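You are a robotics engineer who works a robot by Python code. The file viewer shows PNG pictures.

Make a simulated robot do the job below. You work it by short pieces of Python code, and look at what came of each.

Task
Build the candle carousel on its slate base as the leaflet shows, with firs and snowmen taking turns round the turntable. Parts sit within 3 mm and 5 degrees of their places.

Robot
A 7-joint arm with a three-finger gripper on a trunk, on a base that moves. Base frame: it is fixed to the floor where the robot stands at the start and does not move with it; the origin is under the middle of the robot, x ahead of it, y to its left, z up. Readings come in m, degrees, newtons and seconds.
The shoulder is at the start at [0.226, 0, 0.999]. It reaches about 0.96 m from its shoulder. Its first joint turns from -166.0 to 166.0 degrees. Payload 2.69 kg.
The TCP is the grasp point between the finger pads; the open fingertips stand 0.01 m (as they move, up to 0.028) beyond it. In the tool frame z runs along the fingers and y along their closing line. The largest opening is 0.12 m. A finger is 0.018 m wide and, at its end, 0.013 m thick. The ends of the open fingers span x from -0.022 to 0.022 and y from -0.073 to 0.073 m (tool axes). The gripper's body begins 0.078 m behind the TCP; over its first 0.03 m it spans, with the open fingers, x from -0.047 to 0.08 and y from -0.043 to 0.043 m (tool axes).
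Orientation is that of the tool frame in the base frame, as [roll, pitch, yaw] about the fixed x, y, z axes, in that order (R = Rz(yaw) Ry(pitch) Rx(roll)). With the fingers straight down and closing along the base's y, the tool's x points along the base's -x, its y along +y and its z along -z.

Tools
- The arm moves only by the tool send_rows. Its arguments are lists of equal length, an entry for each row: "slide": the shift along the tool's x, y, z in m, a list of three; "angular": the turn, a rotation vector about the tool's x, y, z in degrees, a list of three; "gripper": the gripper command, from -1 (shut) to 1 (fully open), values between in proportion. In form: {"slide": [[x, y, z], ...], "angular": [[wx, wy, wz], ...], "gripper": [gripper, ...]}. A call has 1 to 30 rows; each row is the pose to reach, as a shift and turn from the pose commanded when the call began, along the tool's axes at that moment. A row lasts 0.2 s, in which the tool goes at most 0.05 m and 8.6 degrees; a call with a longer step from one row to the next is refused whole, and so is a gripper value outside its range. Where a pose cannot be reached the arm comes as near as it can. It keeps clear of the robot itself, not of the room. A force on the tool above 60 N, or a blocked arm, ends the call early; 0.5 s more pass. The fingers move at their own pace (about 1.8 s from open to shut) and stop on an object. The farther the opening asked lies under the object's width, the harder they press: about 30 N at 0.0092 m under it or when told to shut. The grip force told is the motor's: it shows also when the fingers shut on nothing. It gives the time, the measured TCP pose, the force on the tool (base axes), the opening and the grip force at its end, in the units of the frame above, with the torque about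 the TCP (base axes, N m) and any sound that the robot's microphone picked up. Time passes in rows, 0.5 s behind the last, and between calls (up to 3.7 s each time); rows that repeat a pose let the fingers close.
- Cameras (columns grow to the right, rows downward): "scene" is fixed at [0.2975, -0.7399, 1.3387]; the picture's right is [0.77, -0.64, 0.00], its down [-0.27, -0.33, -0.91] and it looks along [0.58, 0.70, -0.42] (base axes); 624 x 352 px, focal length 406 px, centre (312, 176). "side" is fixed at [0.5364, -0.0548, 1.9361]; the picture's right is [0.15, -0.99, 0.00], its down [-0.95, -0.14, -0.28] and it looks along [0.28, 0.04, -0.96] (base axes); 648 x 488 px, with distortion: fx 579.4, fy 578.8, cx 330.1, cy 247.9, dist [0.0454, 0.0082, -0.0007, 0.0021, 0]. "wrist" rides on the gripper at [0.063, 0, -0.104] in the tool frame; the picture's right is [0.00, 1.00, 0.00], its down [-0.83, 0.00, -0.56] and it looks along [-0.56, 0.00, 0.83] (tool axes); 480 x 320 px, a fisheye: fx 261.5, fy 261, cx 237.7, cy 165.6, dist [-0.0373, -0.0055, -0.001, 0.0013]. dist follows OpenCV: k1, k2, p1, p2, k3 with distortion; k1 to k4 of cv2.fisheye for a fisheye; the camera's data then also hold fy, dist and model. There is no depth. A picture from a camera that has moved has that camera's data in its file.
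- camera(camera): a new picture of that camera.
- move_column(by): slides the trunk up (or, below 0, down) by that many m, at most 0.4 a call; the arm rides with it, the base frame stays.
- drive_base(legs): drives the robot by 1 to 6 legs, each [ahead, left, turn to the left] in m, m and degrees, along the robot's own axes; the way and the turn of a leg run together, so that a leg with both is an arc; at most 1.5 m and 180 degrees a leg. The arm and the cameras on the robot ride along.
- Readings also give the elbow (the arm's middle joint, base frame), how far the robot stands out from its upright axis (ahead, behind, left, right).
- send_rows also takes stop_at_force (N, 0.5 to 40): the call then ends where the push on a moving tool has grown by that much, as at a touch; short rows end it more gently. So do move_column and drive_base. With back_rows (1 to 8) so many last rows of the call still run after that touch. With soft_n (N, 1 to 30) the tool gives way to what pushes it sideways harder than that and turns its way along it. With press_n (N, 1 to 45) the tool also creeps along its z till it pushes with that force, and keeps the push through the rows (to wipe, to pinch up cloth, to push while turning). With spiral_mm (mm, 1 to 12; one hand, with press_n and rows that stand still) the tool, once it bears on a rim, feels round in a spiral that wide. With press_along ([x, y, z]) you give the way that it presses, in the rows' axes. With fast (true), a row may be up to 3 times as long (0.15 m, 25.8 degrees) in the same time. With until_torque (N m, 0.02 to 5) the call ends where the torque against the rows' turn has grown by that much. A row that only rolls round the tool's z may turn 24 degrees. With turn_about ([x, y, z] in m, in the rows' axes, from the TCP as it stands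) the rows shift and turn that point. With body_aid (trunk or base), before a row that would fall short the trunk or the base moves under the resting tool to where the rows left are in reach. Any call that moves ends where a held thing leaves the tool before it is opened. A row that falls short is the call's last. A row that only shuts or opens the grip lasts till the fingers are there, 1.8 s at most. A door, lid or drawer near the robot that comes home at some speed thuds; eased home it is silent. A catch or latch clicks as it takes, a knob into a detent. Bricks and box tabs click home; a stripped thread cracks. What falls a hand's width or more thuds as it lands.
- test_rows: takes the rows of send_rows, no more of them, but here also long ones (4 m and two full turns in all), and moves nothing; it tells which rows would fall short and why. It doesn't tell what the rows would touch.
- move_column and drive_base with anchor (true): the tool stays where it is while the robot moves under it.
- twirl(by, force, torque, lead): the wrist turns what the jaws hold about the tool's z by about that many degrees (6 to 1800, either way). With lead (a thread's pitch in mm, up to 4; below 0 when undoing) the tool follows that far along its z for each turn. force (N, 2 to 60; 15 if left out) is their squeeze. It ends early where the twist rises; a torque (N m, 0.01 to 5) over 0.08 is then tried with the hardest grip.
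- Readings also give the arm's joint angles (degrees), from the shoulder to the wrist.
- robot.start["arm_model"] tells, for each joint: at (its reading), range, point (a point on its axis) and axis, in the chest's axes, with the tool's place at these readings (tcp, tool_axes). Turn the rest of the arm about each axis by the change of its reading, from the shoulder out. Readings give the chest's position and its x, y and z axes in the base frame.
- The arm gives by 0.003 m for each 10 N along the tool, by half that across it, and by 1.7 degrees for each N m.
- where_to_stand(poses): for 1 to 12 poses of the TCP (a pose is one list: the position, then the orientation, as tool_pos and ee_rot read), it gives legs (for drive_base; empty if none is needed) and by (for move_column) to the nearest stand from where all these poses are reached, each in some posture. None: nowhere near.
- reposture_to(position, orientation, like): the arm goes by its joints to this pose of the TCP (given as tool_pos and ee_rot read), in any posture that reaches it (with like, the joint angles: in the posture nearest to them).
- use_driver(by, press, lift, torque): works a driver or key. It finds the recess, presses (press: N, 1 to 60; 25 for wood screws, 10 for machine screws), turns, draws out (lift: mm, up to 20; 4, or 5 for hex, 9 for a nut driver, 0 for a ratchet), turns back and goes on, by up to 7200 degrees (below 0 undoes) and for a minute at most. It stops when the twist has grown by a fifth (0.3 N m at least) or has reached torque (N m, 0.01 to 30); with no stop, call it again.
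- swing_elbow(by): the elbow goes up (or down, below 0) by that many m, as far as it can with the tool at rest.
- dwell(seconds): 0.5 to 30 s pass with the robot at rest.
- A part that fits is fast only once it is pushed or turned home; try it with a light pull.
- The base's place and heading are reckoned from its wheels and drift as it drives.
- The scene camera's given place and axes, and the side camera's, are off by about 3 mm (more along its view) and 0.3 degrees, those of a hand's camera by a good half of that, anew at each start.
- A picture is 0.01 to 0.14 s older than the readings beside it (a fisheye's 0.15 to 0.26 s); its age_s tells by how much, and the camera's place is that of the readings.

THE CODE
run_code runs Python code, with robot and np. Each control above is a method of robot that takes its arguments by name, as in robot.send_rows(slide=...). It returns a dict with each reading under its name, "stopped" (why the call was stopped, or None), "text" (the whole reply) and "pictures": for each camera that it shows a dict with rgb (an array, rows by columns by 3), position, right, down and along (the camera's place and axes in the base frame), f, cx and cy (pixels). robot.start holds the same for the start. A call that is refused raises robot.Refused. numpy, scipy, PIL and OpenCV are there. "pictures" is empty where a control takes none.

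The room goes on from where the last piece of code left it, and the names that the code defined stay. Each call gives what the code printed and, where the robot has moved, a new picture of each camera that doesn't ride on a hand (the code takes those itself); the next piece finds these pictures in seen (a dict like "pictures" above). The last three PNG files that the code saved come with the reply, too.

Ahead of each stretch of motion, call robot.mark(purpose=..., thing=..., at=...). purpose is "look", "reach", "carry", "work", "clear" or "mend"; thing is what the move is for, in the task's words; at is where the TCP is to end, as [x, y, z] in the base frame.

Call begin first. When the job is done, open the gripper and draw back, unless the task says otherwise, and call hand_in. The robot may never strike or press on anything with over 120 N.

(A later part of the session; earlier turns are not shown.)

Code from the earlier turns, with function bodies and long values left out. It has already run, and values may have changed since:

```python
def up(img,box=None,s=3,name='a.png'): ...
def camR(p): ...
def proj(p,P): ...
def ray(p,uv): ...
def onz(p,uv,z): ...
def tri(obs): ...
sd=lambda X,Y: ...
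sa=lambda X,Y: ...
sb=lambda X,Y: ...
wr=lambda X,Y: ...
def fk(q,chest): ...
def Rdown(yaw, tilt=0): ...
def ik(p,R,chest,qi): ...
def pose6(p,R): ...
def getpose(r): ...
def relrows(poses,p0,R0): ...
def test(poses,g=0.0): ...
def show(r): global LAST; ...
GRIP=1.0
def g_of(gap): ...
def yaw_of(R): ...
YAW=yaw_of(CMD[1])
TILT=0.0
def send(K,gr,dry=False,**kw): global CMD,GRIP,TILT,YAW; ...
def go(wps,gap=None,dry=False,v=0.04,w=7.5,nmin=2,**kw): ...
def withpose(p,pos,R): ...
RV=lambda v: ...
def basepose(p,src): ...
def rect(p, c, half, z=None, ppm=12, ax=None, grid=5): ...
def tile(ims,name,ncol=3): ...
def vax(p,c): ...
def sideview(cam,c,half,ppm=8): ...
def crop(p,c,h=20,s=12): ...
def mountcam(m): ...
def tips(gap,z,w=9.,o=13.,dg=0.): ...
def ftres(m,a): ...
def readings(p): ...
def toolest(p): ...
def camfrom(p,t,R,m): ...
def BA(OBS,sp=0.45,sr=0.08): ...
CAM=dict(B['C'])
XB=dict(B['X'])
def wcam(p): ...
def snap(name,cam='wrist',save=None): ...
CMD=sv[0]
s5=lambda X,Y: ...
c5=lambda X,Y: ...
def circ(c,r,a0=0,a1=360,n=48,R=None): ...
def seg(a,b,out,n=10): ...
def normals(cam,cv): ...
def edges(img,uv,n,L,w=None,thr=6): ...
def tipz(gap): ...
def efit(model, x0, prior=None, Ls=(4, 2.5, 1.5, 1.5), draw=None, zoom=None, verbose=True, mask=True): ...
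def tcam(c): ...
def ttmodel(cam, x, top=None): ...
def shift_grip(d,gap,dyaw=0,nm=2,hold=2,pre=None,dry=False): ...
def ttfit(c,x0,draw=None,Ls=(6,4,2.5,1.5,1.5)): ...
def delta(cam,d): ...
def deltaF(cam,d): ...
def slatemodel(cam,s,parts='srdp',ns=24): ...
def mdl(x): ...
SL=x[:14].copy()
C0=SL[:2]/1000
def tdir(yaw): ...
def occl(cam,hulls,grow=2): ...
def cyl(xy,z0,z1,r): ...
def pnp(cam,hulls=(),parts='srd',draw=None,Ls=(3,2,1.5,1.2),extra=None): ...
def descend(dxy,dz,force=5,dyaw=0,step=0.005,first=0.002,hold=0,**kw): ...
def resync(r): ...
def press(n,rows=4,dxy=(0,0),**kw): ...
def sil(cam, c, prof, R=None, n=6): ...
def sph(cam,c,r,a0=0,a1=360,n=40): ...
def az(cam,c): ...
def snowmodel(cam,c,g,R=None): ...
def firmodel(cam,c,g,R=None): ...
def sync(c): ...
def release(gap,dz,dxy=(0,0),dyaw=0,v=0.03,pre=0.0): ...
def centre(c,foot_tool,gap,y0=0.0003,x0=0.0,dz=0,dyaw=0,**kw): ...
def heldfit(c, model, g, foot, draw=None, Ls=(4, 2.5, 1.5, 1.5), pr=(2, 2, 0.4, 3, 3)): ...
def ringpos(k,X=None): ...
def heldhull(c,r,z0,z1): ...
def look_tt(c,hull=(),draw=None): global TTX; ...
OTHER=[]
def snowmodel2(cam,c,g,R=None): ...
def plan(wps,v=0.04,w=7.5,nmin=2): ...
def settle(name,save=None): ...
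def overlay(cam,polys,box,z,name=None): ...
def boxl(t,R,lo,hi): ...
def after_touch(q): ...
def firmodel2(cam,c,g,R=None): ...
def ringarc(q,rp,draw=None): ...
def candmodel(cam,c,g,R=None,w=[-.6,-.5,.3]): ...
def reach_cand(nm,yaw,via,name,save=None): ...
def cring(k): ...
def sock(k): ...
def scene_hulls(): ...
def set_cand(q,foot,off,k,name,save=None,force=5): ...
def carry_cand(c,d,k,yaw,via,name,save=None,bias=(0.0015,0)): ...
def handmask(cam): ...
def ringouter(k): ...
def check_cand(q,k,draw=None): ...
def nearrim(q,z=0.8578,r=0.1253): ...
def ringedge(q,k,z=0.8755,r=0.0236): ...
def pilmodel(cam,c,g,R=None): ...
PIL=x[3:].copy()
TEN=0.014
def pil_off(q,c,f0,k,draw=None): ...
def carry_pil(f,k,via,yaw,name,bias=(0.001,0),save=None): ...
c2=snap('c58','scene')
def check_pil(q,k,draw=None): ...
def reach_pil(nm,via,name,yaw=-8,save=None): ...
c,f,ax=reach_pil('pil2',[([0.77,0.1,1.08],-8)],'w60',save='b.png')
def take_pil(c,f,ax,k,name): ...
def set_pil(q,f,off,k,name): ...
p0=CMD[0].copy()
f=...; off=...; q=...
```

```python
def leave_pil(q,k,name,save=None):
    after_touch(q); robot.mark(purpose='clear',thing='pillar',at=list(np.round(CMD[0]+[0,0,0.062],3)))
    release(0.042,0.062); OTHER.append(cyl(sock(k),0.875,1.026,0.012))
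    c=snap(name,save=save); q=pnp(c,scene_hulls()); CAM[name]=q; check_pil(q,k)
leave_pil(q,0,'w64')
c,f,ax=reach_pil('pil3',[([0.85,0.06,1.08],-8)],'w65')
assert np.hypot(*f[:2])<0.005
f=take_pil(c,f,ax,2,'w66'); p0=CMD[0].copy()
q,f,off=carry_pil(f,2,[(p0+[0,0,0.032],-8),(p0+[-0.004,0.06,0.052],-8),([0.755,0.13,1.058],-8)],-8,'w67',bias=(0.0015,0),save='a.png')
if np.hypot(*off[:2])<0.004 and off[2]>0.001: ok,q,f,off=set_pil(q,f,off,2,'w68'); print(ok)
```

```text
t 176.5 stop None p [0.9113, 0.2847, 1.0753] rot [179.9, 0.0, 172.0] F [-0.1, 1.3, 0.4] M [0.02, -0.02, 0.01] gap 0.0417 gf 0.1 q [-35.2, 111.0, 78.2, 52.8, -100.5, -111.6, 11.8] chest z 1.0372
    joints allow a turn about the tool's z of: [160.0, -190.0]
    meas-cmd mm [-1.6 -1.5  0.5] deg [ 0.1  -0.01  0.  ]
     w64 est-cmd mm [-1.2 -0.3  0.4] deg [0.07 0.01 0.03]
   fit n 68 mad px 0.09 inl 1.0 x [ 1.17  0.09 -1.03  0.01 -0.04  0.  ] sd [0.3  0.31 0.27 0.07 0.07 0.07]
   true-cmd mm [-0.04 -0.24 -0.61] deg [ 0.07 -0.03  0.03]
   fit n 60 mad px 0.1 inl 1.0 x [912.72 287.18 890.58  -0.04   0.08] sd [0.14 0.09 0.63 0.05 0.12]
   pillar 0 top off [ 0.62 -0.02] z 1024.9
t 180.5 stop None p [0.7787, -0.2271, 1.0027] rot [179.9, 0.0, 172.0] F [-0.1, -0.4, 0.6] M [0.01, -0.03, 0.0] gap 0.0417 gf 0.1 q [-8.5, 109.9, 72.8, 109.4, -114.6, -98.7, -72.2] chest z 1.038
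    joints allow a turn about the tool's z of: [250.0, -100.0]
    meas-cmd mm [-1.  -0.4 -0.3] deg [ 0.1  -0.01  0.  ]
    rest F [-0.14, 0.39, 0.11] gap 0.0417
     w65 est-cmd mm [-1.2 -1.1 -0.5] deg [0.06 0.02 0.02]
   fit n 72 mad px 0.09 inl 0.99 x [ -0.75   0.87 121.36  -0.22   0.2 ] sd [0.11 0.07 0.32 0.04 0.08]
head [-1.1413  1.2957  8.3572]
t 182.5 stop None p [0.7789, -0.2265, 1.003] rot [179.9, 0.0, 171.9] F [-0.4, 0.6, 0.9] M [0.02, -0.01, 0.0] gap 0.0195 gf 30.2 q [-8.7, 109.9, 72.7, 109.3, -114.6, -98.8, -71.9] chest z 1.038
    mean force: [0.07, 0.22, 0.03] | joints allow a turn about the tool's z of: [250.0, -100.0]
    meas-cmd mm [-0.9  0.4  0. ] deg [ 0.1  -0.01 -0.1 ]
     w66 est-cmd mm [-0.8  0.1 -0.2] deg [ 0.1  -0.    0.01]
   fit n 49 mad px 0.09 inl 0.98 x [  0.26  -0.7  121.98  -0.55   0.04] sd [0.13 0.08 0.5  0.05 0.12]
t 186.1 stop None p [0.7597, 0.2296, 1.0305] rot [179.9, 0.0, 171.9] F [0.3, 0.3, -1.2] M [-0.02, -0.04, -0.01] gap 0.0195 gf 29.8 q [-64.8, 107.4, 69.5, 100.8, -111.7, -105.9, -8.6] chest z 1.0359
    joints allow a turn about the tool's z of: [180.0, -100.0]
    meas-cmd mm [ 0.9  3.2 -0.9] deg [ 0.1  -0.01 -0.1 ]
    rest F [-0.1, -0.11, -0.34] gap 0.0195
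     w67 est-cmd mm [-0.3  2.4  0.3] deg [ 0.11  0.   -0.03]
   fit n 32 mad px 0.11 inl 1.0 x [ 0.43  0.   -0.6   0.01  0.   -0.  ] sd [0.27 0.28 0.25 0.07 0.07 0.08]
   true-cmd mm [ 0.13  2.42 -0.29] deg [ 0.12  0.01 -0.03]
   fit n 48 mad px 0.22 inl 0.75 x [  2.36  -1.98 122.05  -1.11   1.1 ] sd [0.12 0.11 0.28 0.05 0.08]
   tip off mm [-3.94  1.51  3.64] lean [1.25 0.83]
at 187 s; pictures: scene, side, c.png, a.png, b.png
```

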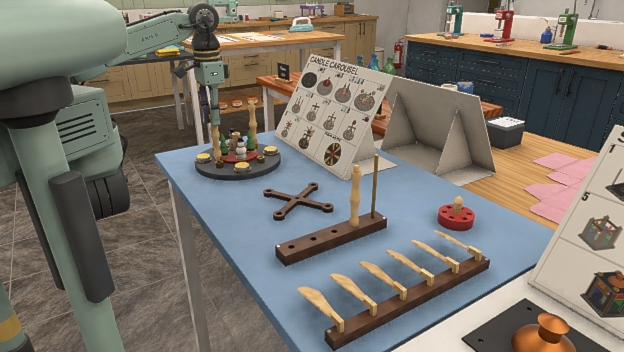

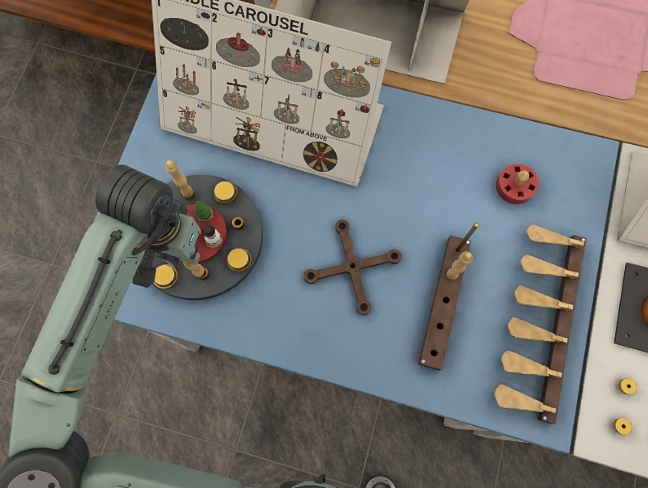

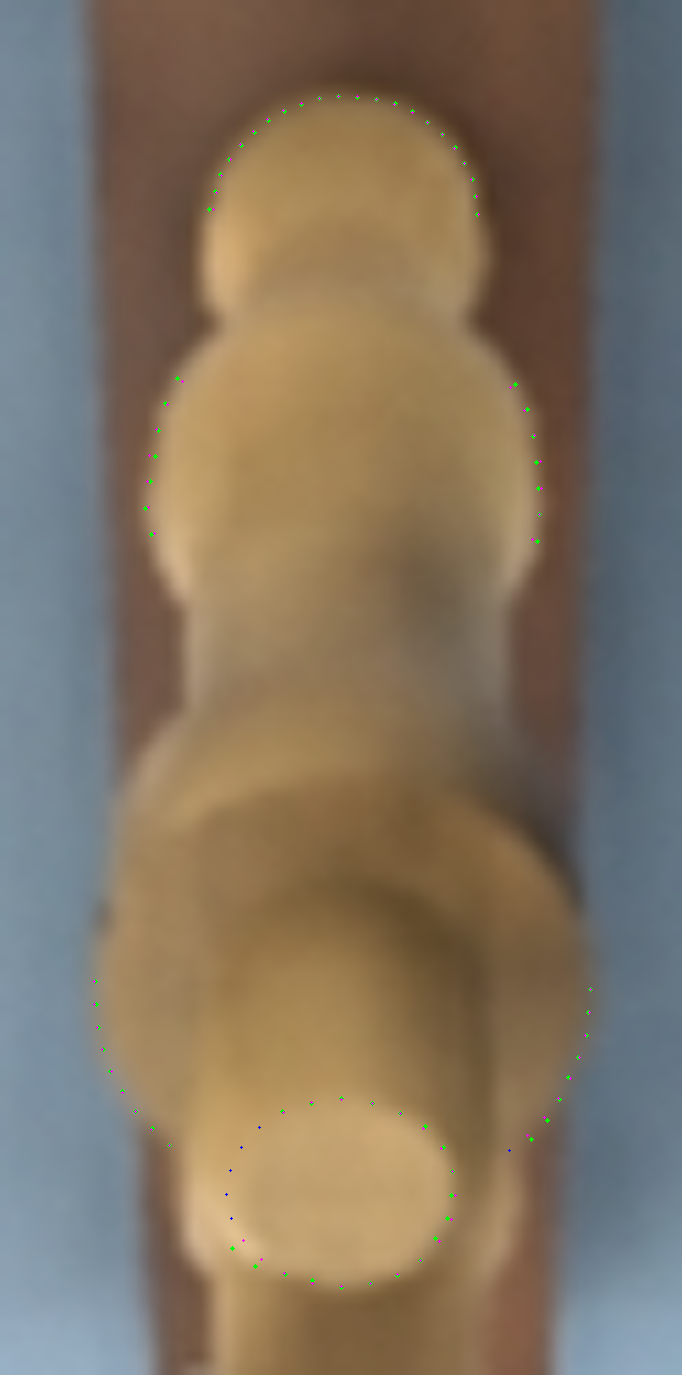

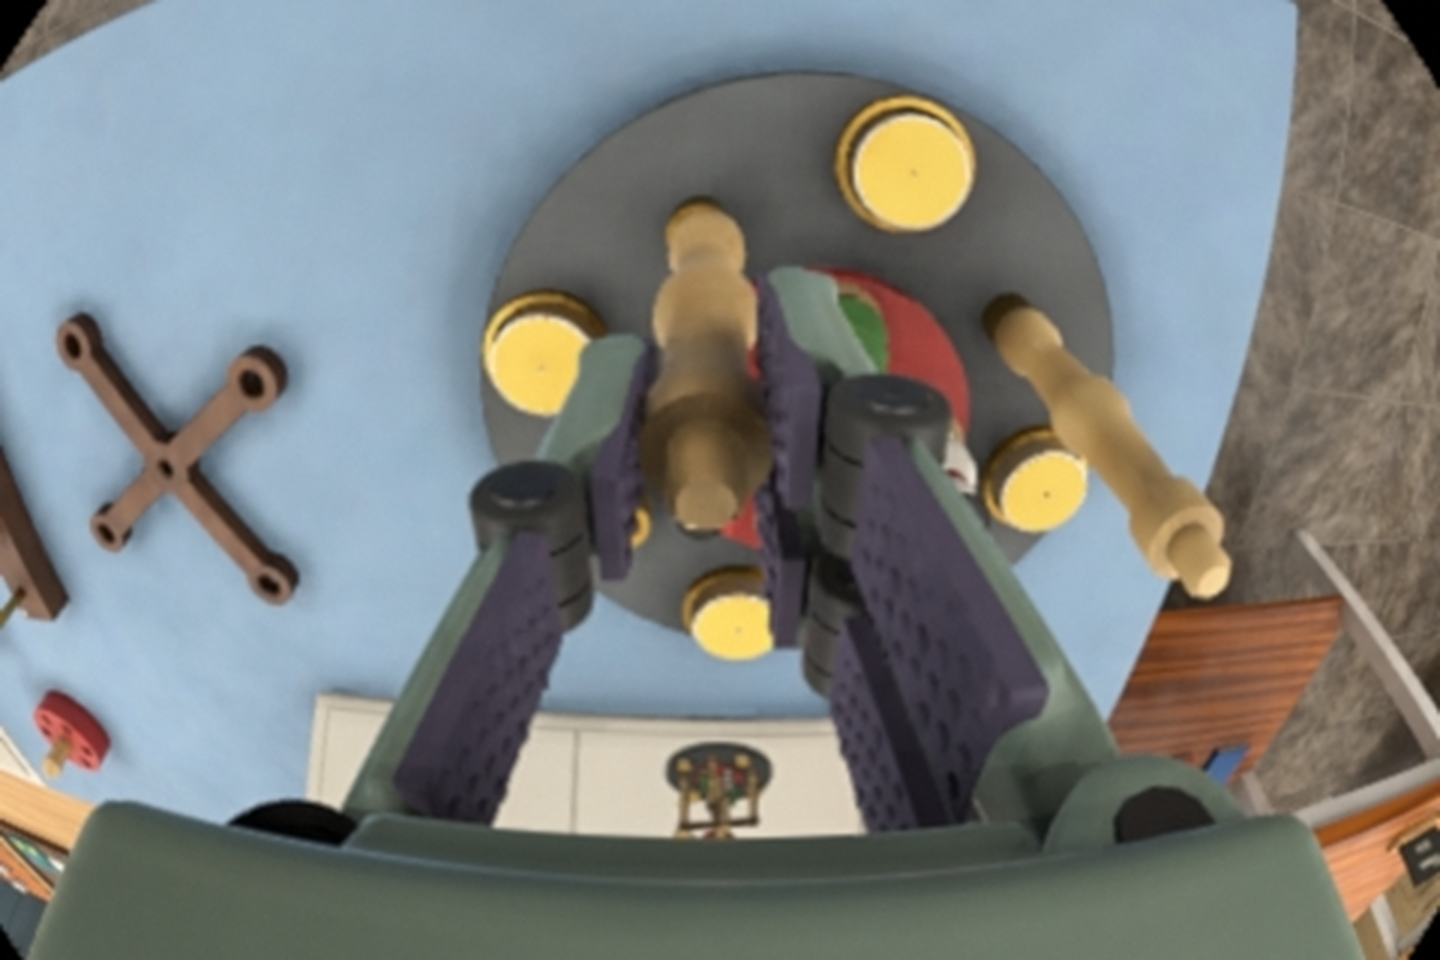

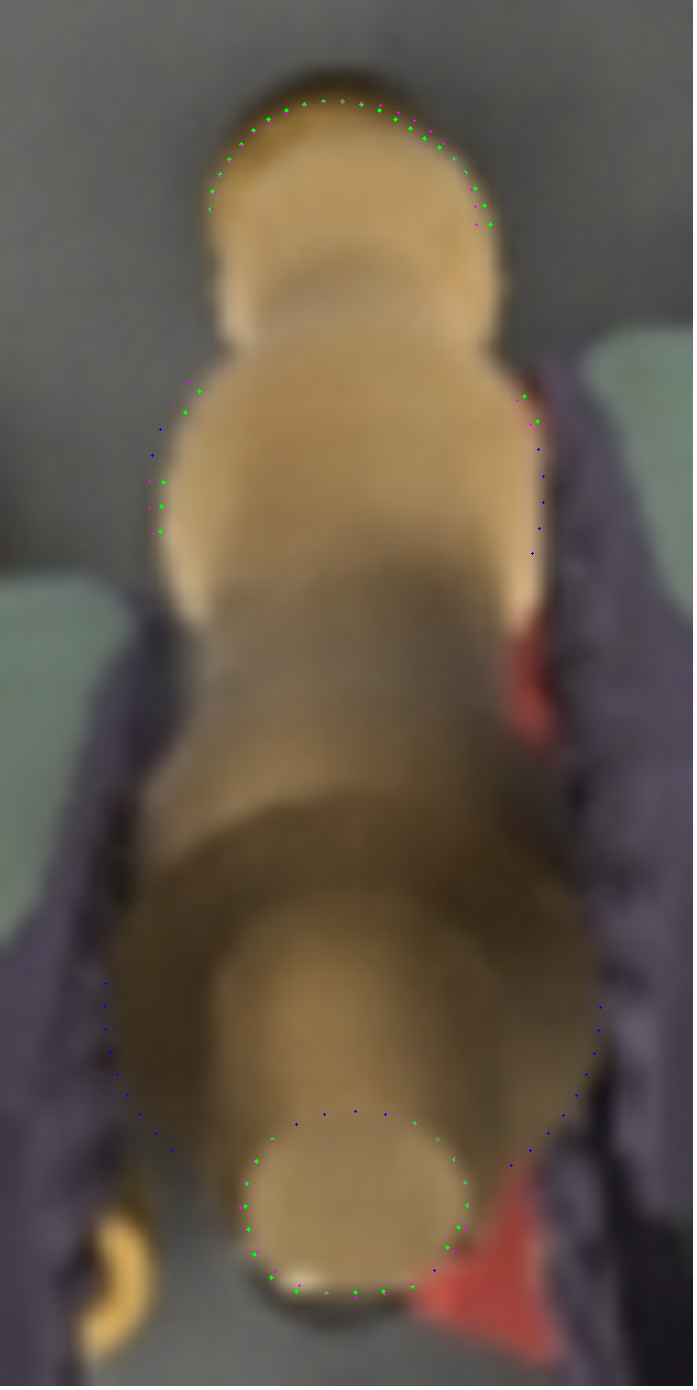

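```python
def pilmodel_b(cam,c,g,R=None):
    o=pilmodel(cam,c,g,R); o[0]=(o[0][0],o[0][1],[0.2,-.1,-1.2]); return o
def pil_off(q,c,f0,k,draw=None):
    f,ax=heldfit(c,pilmodel_b,PIL,f0,draw,pr=(1.,1.,.3,1,1),Ls=(2.5,1.5,1.5)); t,R=q['true']
    tip=t+R@(f-ax*TEN); off=tip-sock(k); print('   tip off mm',np.round(off*1000,2),'lean',np.round(np.degrees((R@ax)[:2]),2)); return f,off
def sockarc(k): return lambda q: nearrim(q,r=0.1251)+[(q,circ(np.r_[C0,SL[2]/1000],SL[11]/1000,n=72),[-.3,.1,.8],0.5)]
q=pnp(c:=CAM['w67'],scene_hulls()+[heldhull(c,0.012,-0.012,0.122)],draw='a.png',extra=lambda q:nearrim(q,r=0.1251))
f,off=pil_off(q,c,np.array([0.00026,-0.0003,0.122]),2,'b.png')
```

```text
fit n 32 mad px 0.11 inl 1.0 x [ 0.43  0.   -0.6   0.01  0.   -0.  ] sd [0.27 0.28 0.25 0.07 0.07 0.08]
   true-cmd mm [ 0.13  2.42 -0.29] deg [ 0.12  0.01 -0.03]
   fit n 49 mad px 0.15 inl 0.94 x [  0.32  -0.44 121.99  -0.43   0.18] sd [0.11 0.08 0.28 0.05 0.08]
   tip off mm [-1.46  2.88  3.71] lean [0.24 0.27]
at 187 s; pictures: a.png, b.png
```

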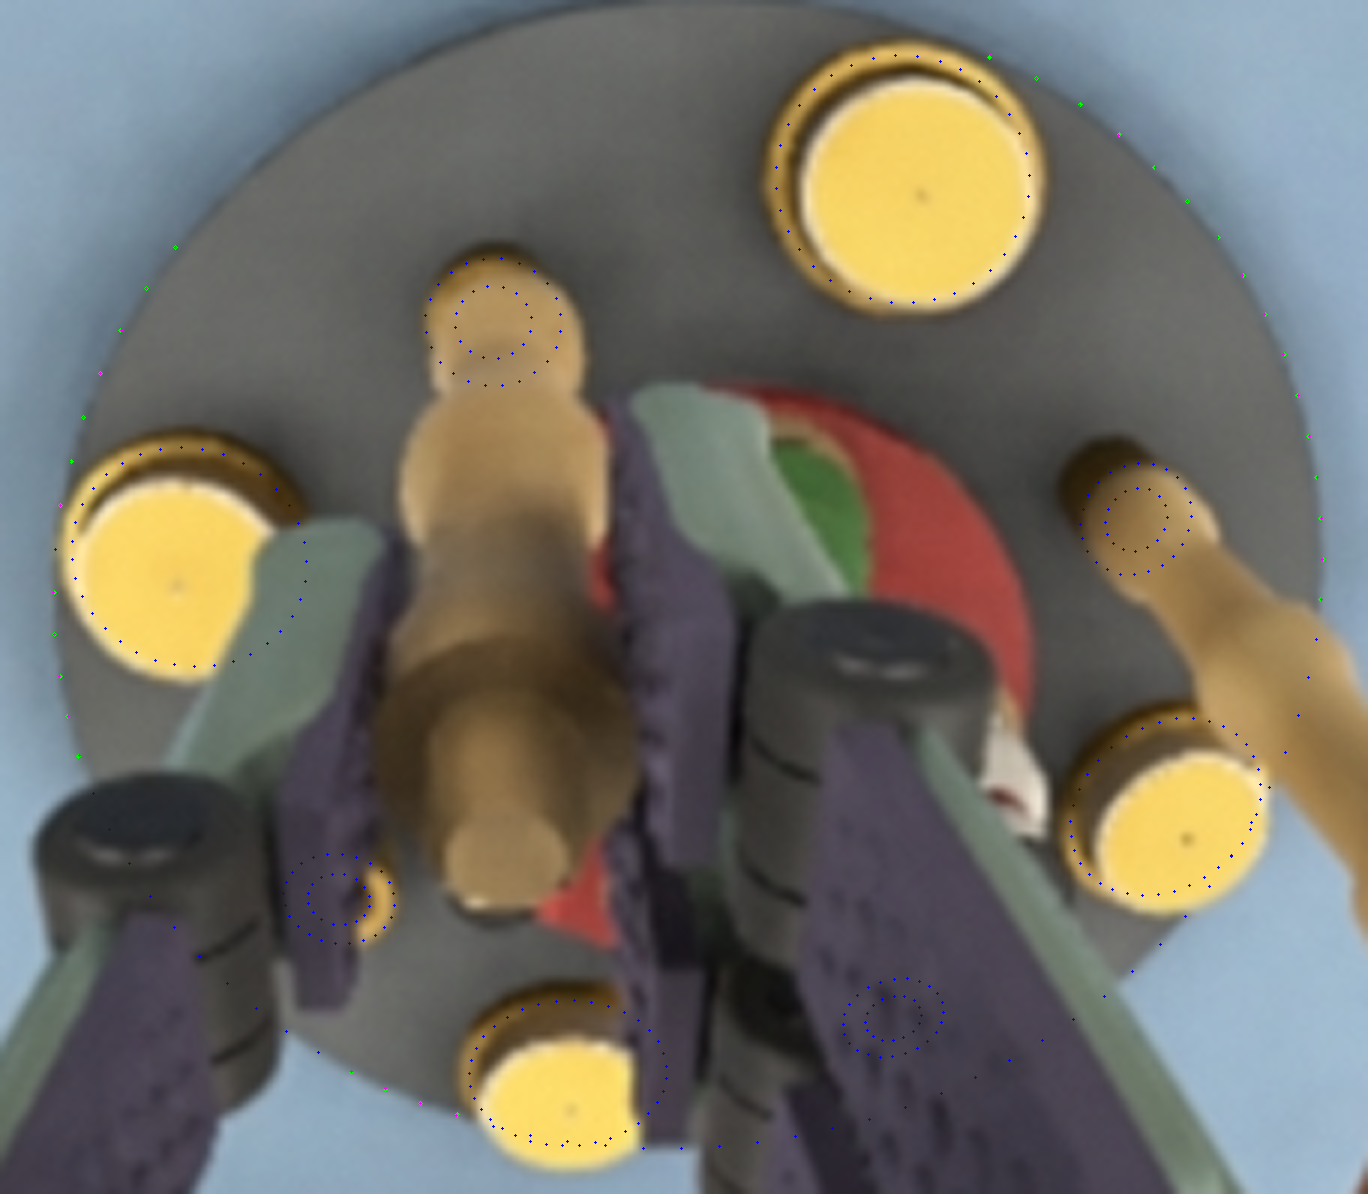

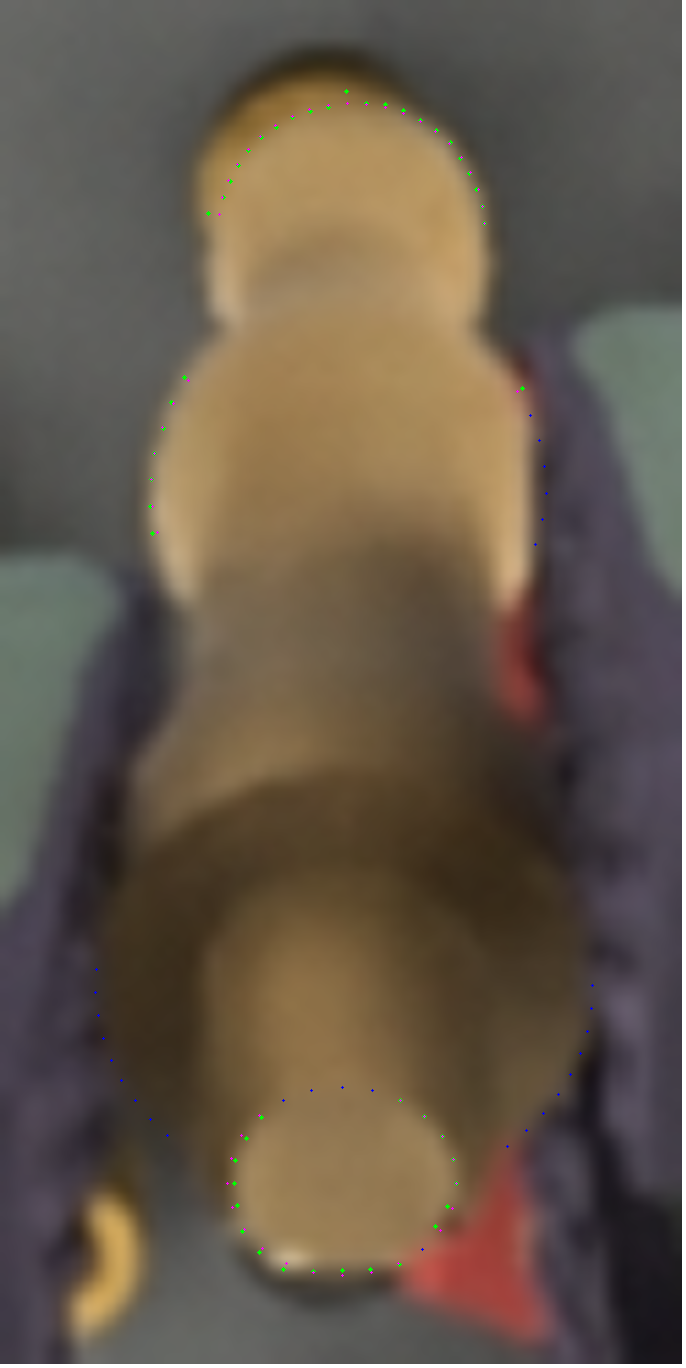

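```python
o=off.copy(); o[:2]*=1.15
ok,q,f,off=set_pil(q,f,o,2,'w68'); print(ok)
```

```text
t 189.1 stop stopped in row 9: the force on the tool changed by as much as was asked; the commanded pose now lies on the row's line, as far along as the tool got p [0.7606, 0.225, 1.013] rot [179.9, 0.1, 171.9] F [0.2, 1.0, 0.4] M [0.06, -0.02, 0.05] gap 0.0195 gf 29.8 q [-64.7, 105.7, 70.5, 102.8, -110.1, -104.7, -9.7] chest z 1.0359
    joints allow a turn about the tool's z of: [180.0, -120.0] | stopped in row 9: the force on the tool changed by as much as was asked; the commanded pose now lies on the row's line, as far along as the tool got
    meas-cmd mm [ 0.3 -1.2  5.1] deg [ 0.09 -0.11 -0.1 ]
     w68 est-cmd mm [-0.1 -1.   0.3] deg [ 0.15 -0.09  0.  ]
   fit n 34 mad px 0.14 inl 1.0 x [ 0.54  0.41 -0.91  0.01  0.03  0.01] sd [0.23 0.26 0.23 0.07 0.07 0.08]
   true-cmd mm [ 0.45 -0.58 -0.64] deg [ 0.16 -0.07  0.02]
   fit n 49 mad px 0.1 inl 1.0 x [  0.61  -0.38 121.97  -0.43   0.33] sd [0.1  0.08 0.27 0.04 0.08]
   tip off mm [  0.2   -0.17 -15.04] lean [0.32 0.22]
True
at 189 s; pictures: scene, side
```

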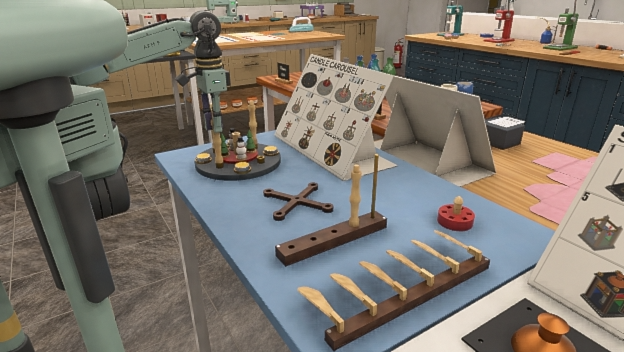

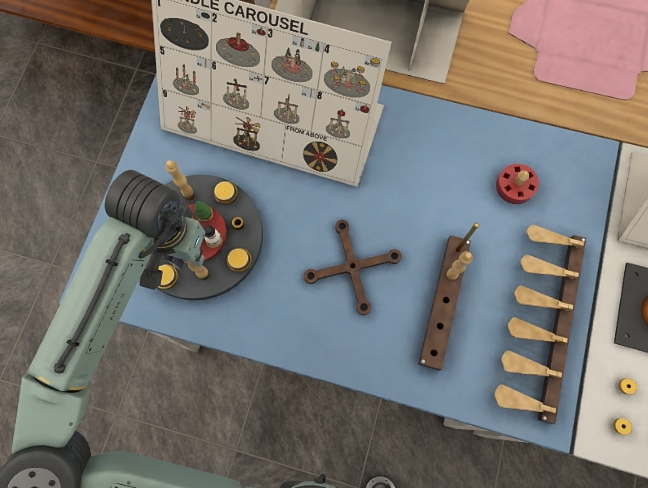

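```python
leave_pil(q,2,'w69')
c,f,ax=reach_pil('pil4',[([0.80,0.05,1.08],-8)],'w70',save='a.png')
```

```text
t 191.2 stop None p [0.7607, 0.2248, 1.0746] rot [179.9, 0.0, 171.9] F [-0.1, 1.0, -1.3] M [-0.03, 0.02, -0.03] gap 0.0422 gf 0.1 q [-63.1, 110.2, 66.3, 96.4, -113.9, -109.7, -8.1] chest z 1.0378
    joints allow a turn about the tool's z of: [180.0, -80.0]
    meas-cmd mm [-0.  -0.8  0.2] deg [ 0.1  -0.01 -0.1 ]
     w69 est-cmd mm [-0.5 -0.3  0.3] deg [ 0.11  0.   -0.09]
   fit n 74 mad px 0.1 inl 0.99 x [ 0.47  1.18  0.31  0.03 -0.02  0.01] sd [0.29 0.31 0.22 0.07 0.07 0.07]
   true-cmd mm [-0.06  0.84  0.59] deg [ 0.14 -0.02 -0.08]
   fit n 65 mad px 0.13 inl 0.97 x [760.34 225.98 891.19  -0.18   0.19] sd [0.14 0.09 0.6  0.05 0.11]
   pillar 2 top off [0.83 0.64] z 1025.5
t 194.8 stop None p [0.8283, -0.2338, 1.0056] rot [-179.8, 0.0, 171.9] F [1.2, 0.8, -0.4] M [0.01, 0.01, -0.02] gap 0.0422 gf 0.0 q [-5.8, 113.6, 78.7, 99.7, -115.3, -96.2, -64.0] chest z 1.0352
    joints allow a turn about the tool's z of: [240.0, -110.0]
    meas-cmd mm [-0.3 -0.4  2.6] deg [-0.2   0.03 -0.1 ]
    rest F [-0.13, 0.15, 0.25] gap 0.0422
     w70 est-cmd mm [-1.2 -0.2  3. ] deg [-0.25 -0.08 -0.02]
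   fit n 58 mad px 0.25 inl 0.83 x [ -1.59   0.65 125.68  -0.04   0.2 ] sd [0.14 0.08 0.49 0.05 0.12]
head [-1.9804  0.7226 12.6803]
at 195 s; pictures: scene, side, a.png, c.png
```

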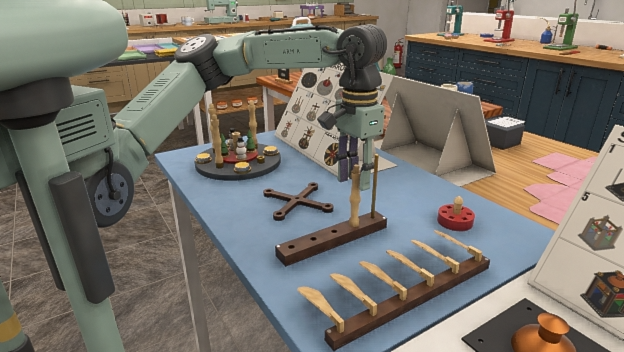

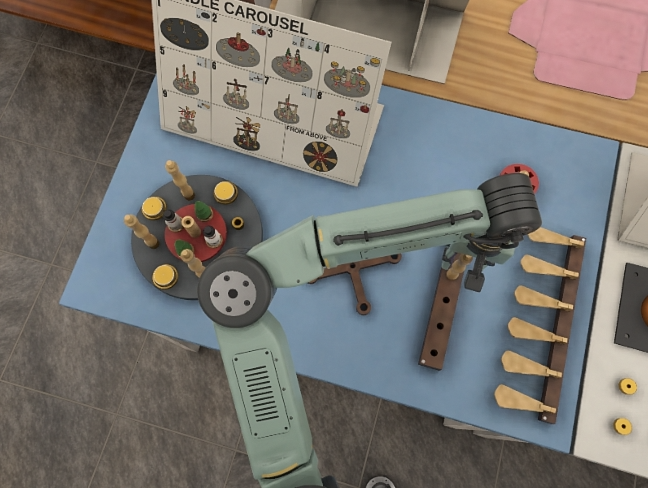

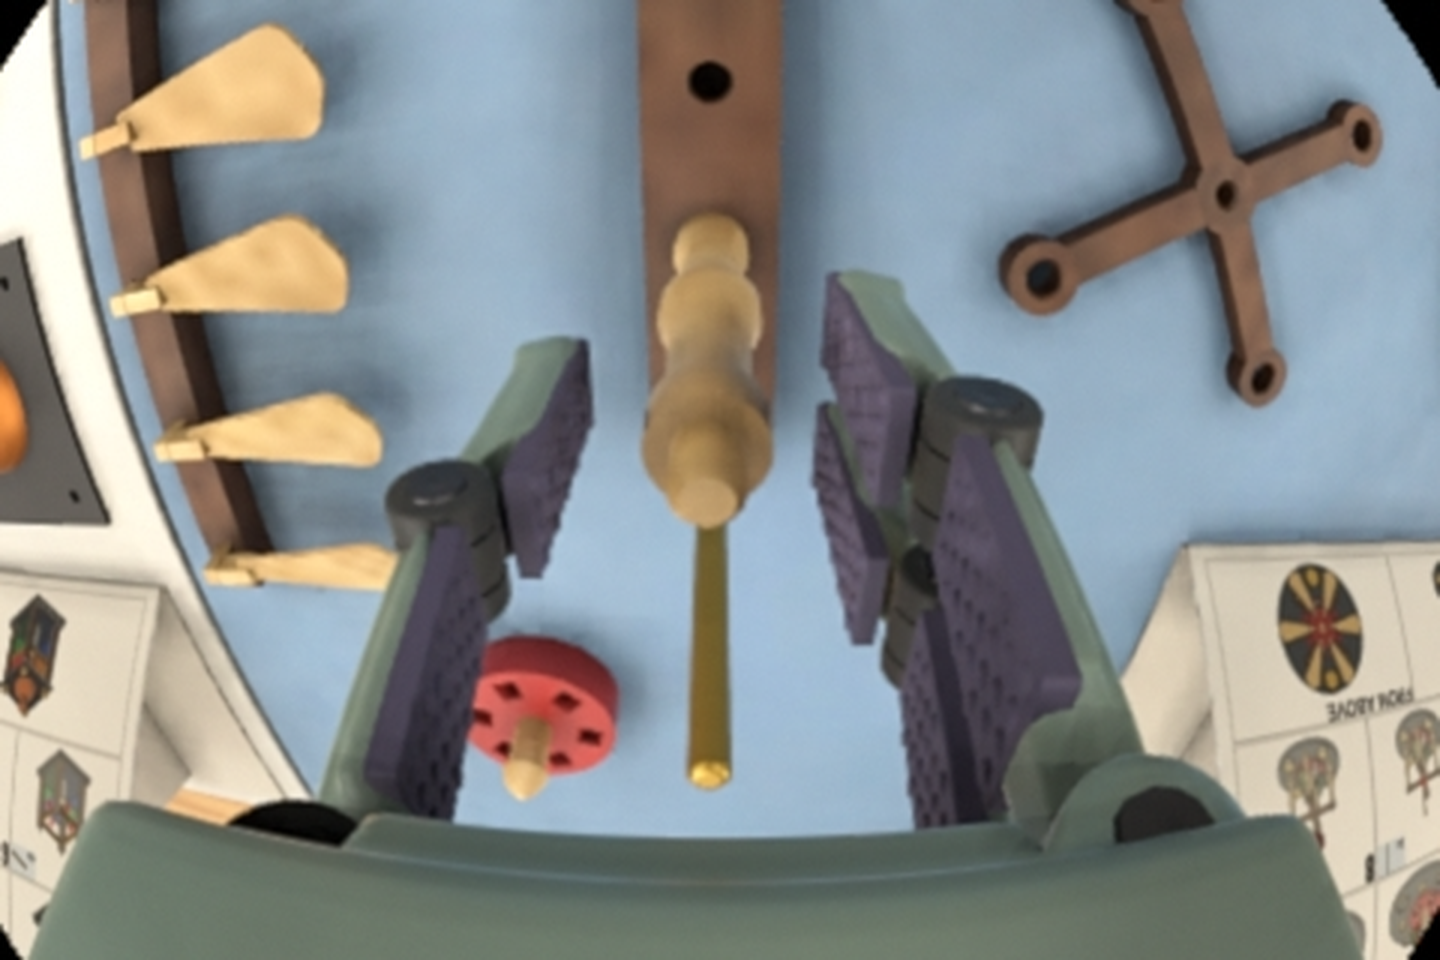

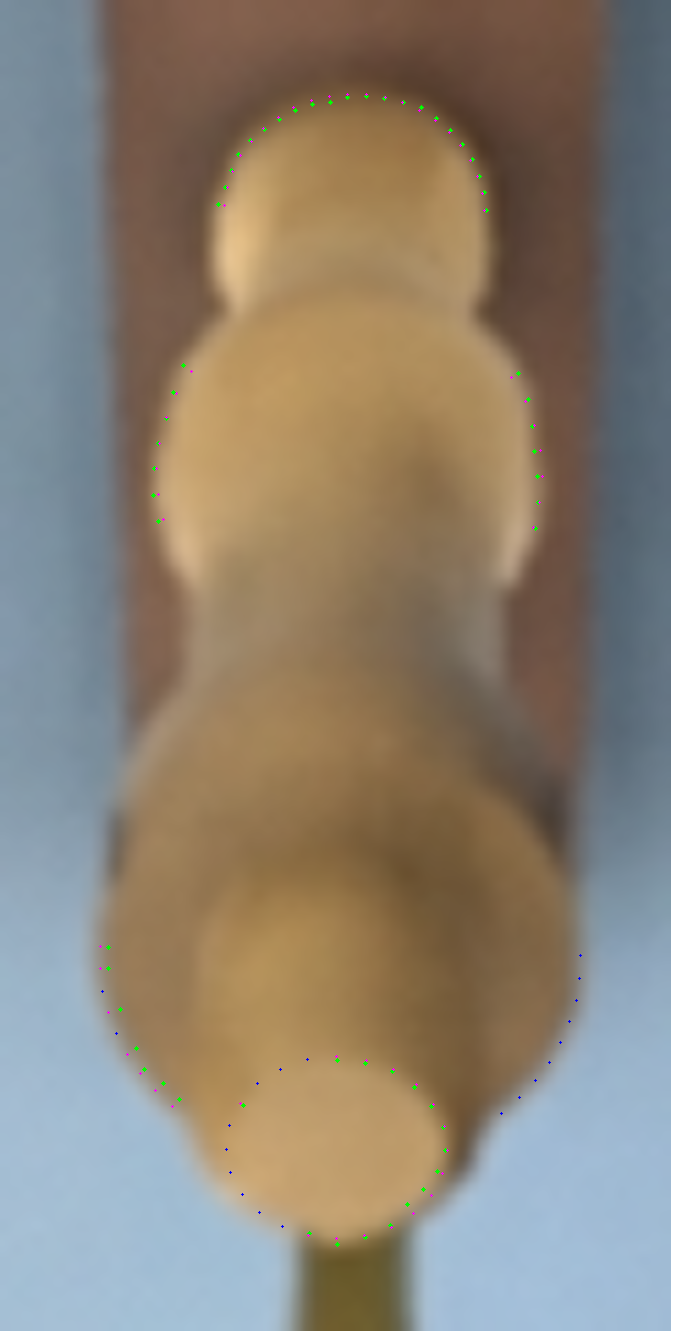

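```python
f=take_pil(c,f,ax,3,'w71')
p0=CMD[0].copy()
q,f,off=carry_pil(f,3,[(p0+[0,0,0.032],-8),(p0+[0,0.06,0.052],-8),([0.87,0.08,1.058],-8)],-8,'w72',bias=(0.0005,0.001),save='a.png')
```

```text
t 197.0 stop None p [0.8296, -0.2328, 1.0005] rot [-179.8, 0.0, 171.9] F [0.1, 0.5, -0.7] M [-0.03, 0.03, 0.01] gap 0.0198 gf 30.1 q [-5.8, 113.2, 79.0, 99.6, -114.9, -96.0, -63.8] chest z 1.0352
    mean force: [-0.07, -0.09, -0.08] | joints allow a turn about the tool's z of: [240.0, -110.0]
    meas-cmd mm [ 0.2  0.7 -1.6] deg [-0.2   0.03 -0.1 ]
     w71 est-cmd mm [-0.3  0.4 -0.9] deg [-0.12  0.01 -0.02]
   fit n 47 mad px 0.14 inl 0.94 x [  0.8    0.   121.39  -0.13   0.26] sd [0.13 0.08 0.5  0.05 0.11]
t 200.3 stop None p [0.8662, 0.1775, 1.0302] rot [-179.8, 0.0, 171.9] F [-0.7, -0.2, -0.6] M [-0.01, -0.01, 0.03] gap 0.0198 gf 30.3 q [-45.1, 106.9, 73.6, 86.2, -106.6, -106.8, -12.3] chest z 1.0368
    joints allow a turn about the tool's z of: [180.0, -160.0]
    meas-cmd mm [-1.  -1.7 -0.6] deg [-0.2   0.03 -0.1 ]
    rest F [-0.18, 0.11, -0.27] gap 0.0198
     w72 est-cmd mm [-0.9 -1.8 -0.7] deg [-0.18  0.04 -0.05]
   fit n 22 mad px 0.18 inl 0.95 x [ 1.16  0.96 -0.14  0.01 -0.04 -0.01] sd [0.4  0.28 0.34 0.08 0.08 0.08]
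   true-cmd mm [ 0.26 -0.84 -0.89] deg [-0.17  0.   -0.06]
   fit n 42 mad px 0.11 inl 0.88 x [  0.73  -0.11 121.37  -0.2    0.22] sd [0.11 0.08 0.28 0.05 0.08]
   tip off mm [-0.25 -2.41  3.14] lean [0.24 0.33]
at 201 s; pictures: scene, side, a.png, b.png
```

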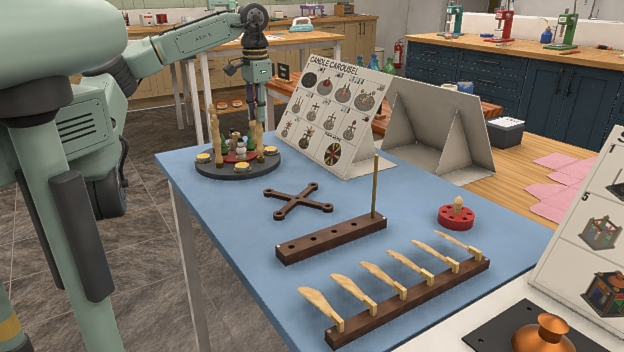

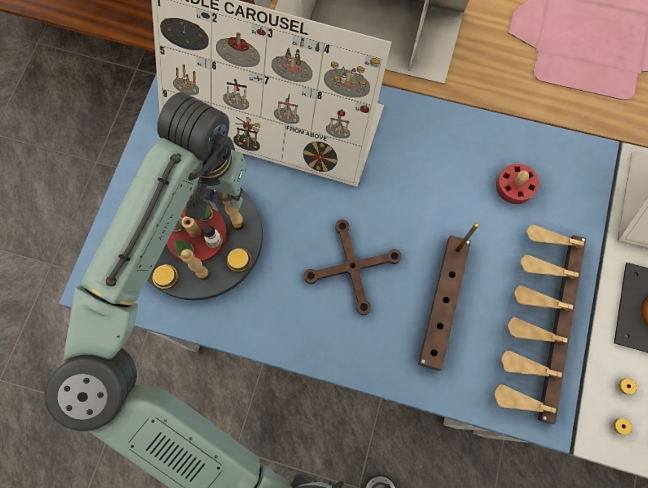

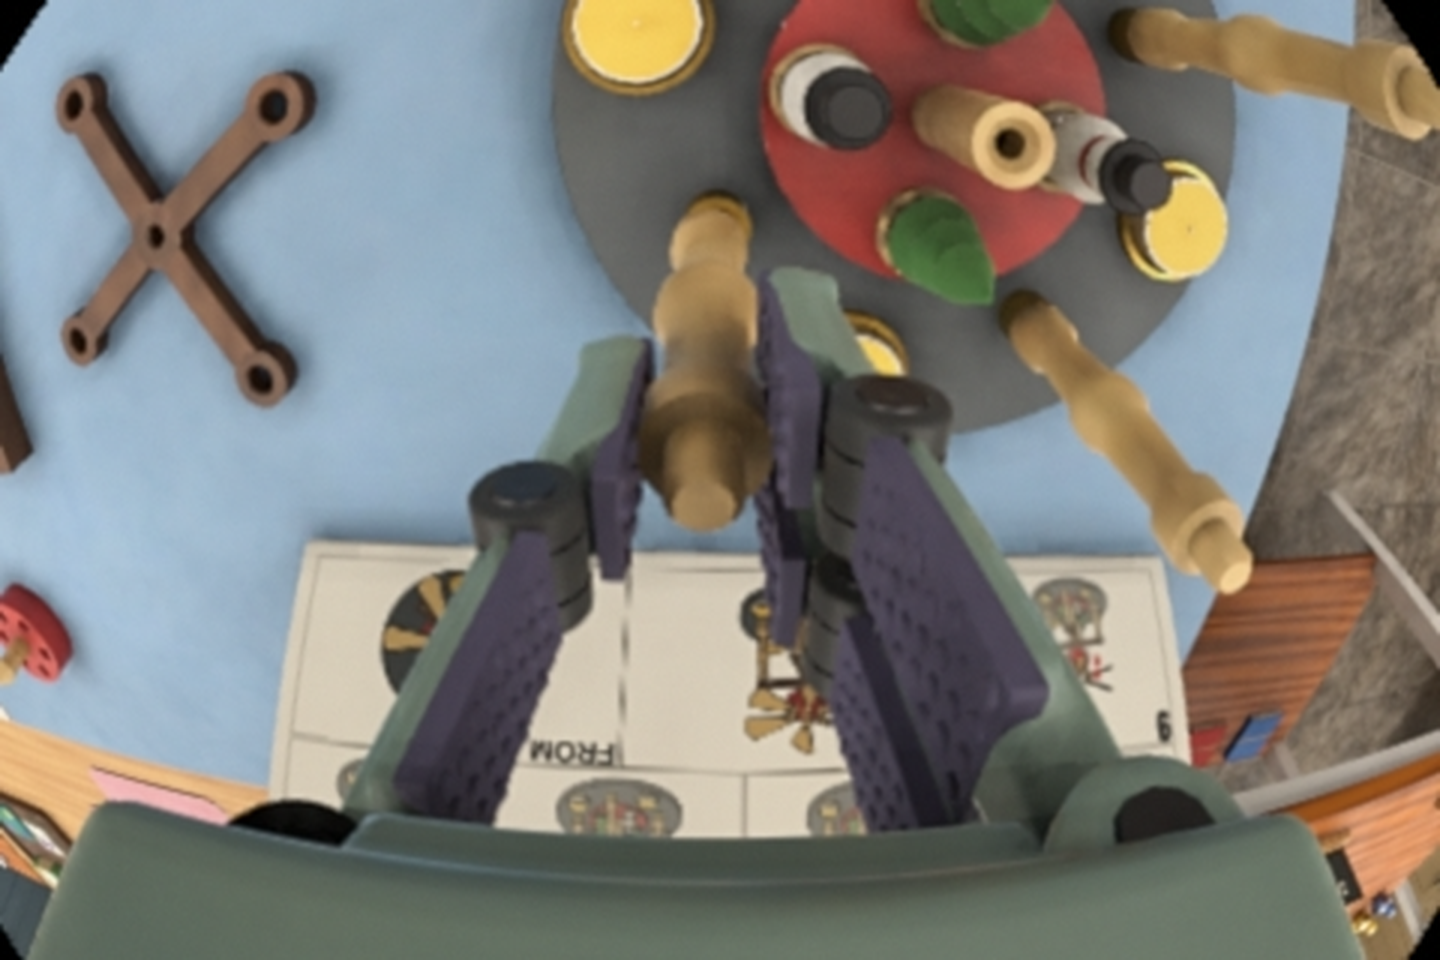

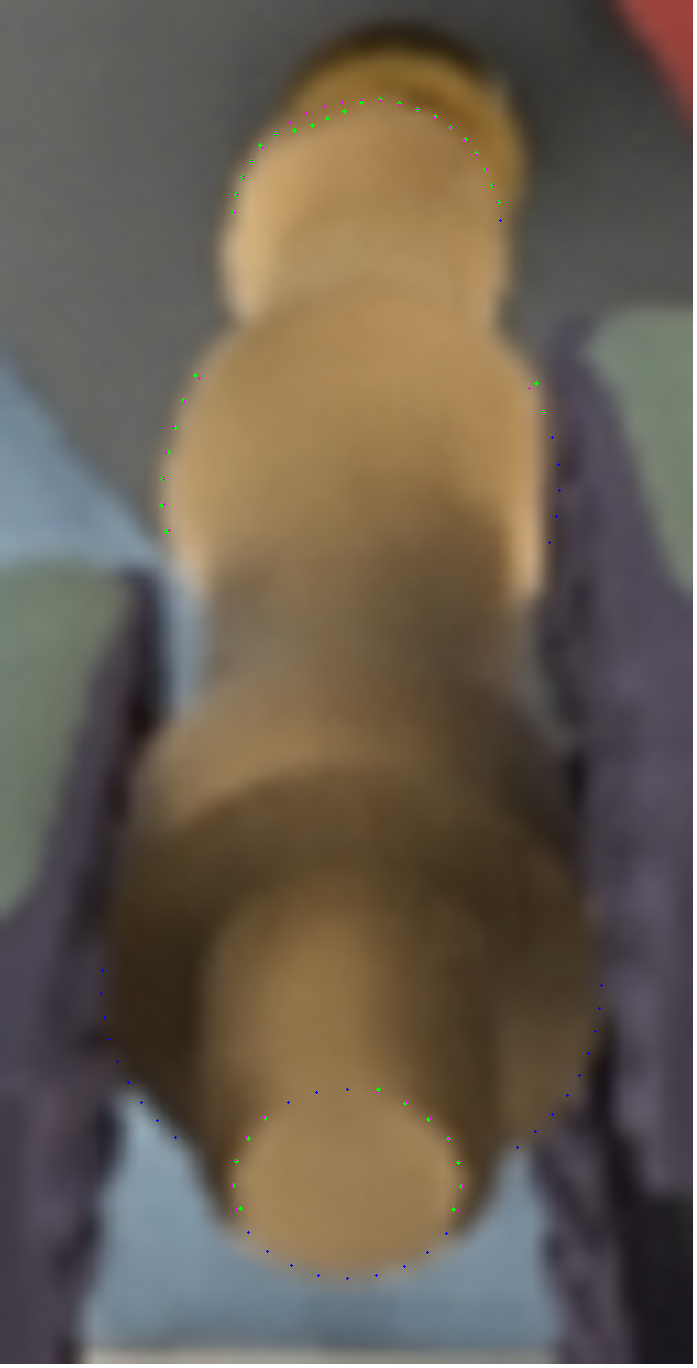

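```python
o=off.copy(); o[:2]*=1.1
ok,q,f,off=set_pil(q,f,o,3,'w73'); print(ok)
if ok: leave_pil(q,3,'w74',save='a.png')
```

```text
t 203.3 stop stopped in row 9: the force on the tool changed by as much as was asked; the commanded pose now lies on the row's line, as far along as the tool got p [0.8684, 0.1802, 1.0114] rot [-179.8, 0.1, 171.9] F [-0.9, 0.0, -0.1] M [0.01, 0.03, 0.02] gap 0.0198 gf 29.4 q [-45.5, 105.0, 74.2, 87.6, -105.0, -105.8, -12.6] chest z 1.0367
    joints allow a turn about the tool's z of: [180.0, -160.0] | stopped in row 9: the force on the tool changed by as much as was asked; the commanded pose now lies on the row's line, as far along as the tool got
    meas-cmd mm [ 0.7 -0.3  4.1] deg [-0.21 -0.07 -0.1 ]
     w73 est-cmd mm [ 0.5 -0.2 -0.4] deg [-0.15 -0.07 -0.06]
   fit n 20 mad px 0.07 inl 0.95 x [ 0.12  0.23  0.33  0.   -0.02 -0.  ] sd [0.38 0.27 0.3  0.08 0.08 0.08]
   true-cmd mm [ 0.66  0.08 -0.08] deg [-0.14 -0.09 -0.06]
   fit n 40 mad px 0.14 inl 0.95 x [  1.05  -0.19 121.36  -0.23   0.34] sd [0.11 0.1  0.28 0.05 0.08]
   tip off mm [  0.48  -0.18 -15.48] lean [0.28 0.32]
True
t 205.9 stop None p [0.8678, 0.1811, 1.0735] rot [-179.8, 0.1, 171.9] F [0.1, 0.6, 0.1] M [-0.01, -0.02, 0.01] gap 0.0424 gf 0.0 q [-43.3, 110.1, 71.1, 80.6, -108.2, -110.8, -10.4] chest z 1.035
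    joints allow a turn about the tool's z of: [180.0, -160.0]
    meas-cmd mm [-0.5  0.5  0.7] deg [-0.21 -0.07 -0.1 ]
     w74 est-cmd mm [-0.5  0.2  0.6] deg [-0.17 -0.04 -0.01]
   fit n 20 mad px 0.09 inl 1.0 x [ 0.48  0.36  0.77  0.02 -0.02 -0.01] sd [0.44 0.33 0.37 0.07 0.08 0.08]
   true-cmd mm [-0.04  0.58  1.33] deg [-0.16 -0.06 -0.02]
   fit n 72 mad px 0.11 inl 0.96 x [867.25 180.49 890.75  -0.17   0.01] sd [0.14 0.09 0.57 0.05 0.09]
   pillar 3 top off [0.38 0.54] z 1025.1
at 206 s; pictures: scene, side, a.png
```

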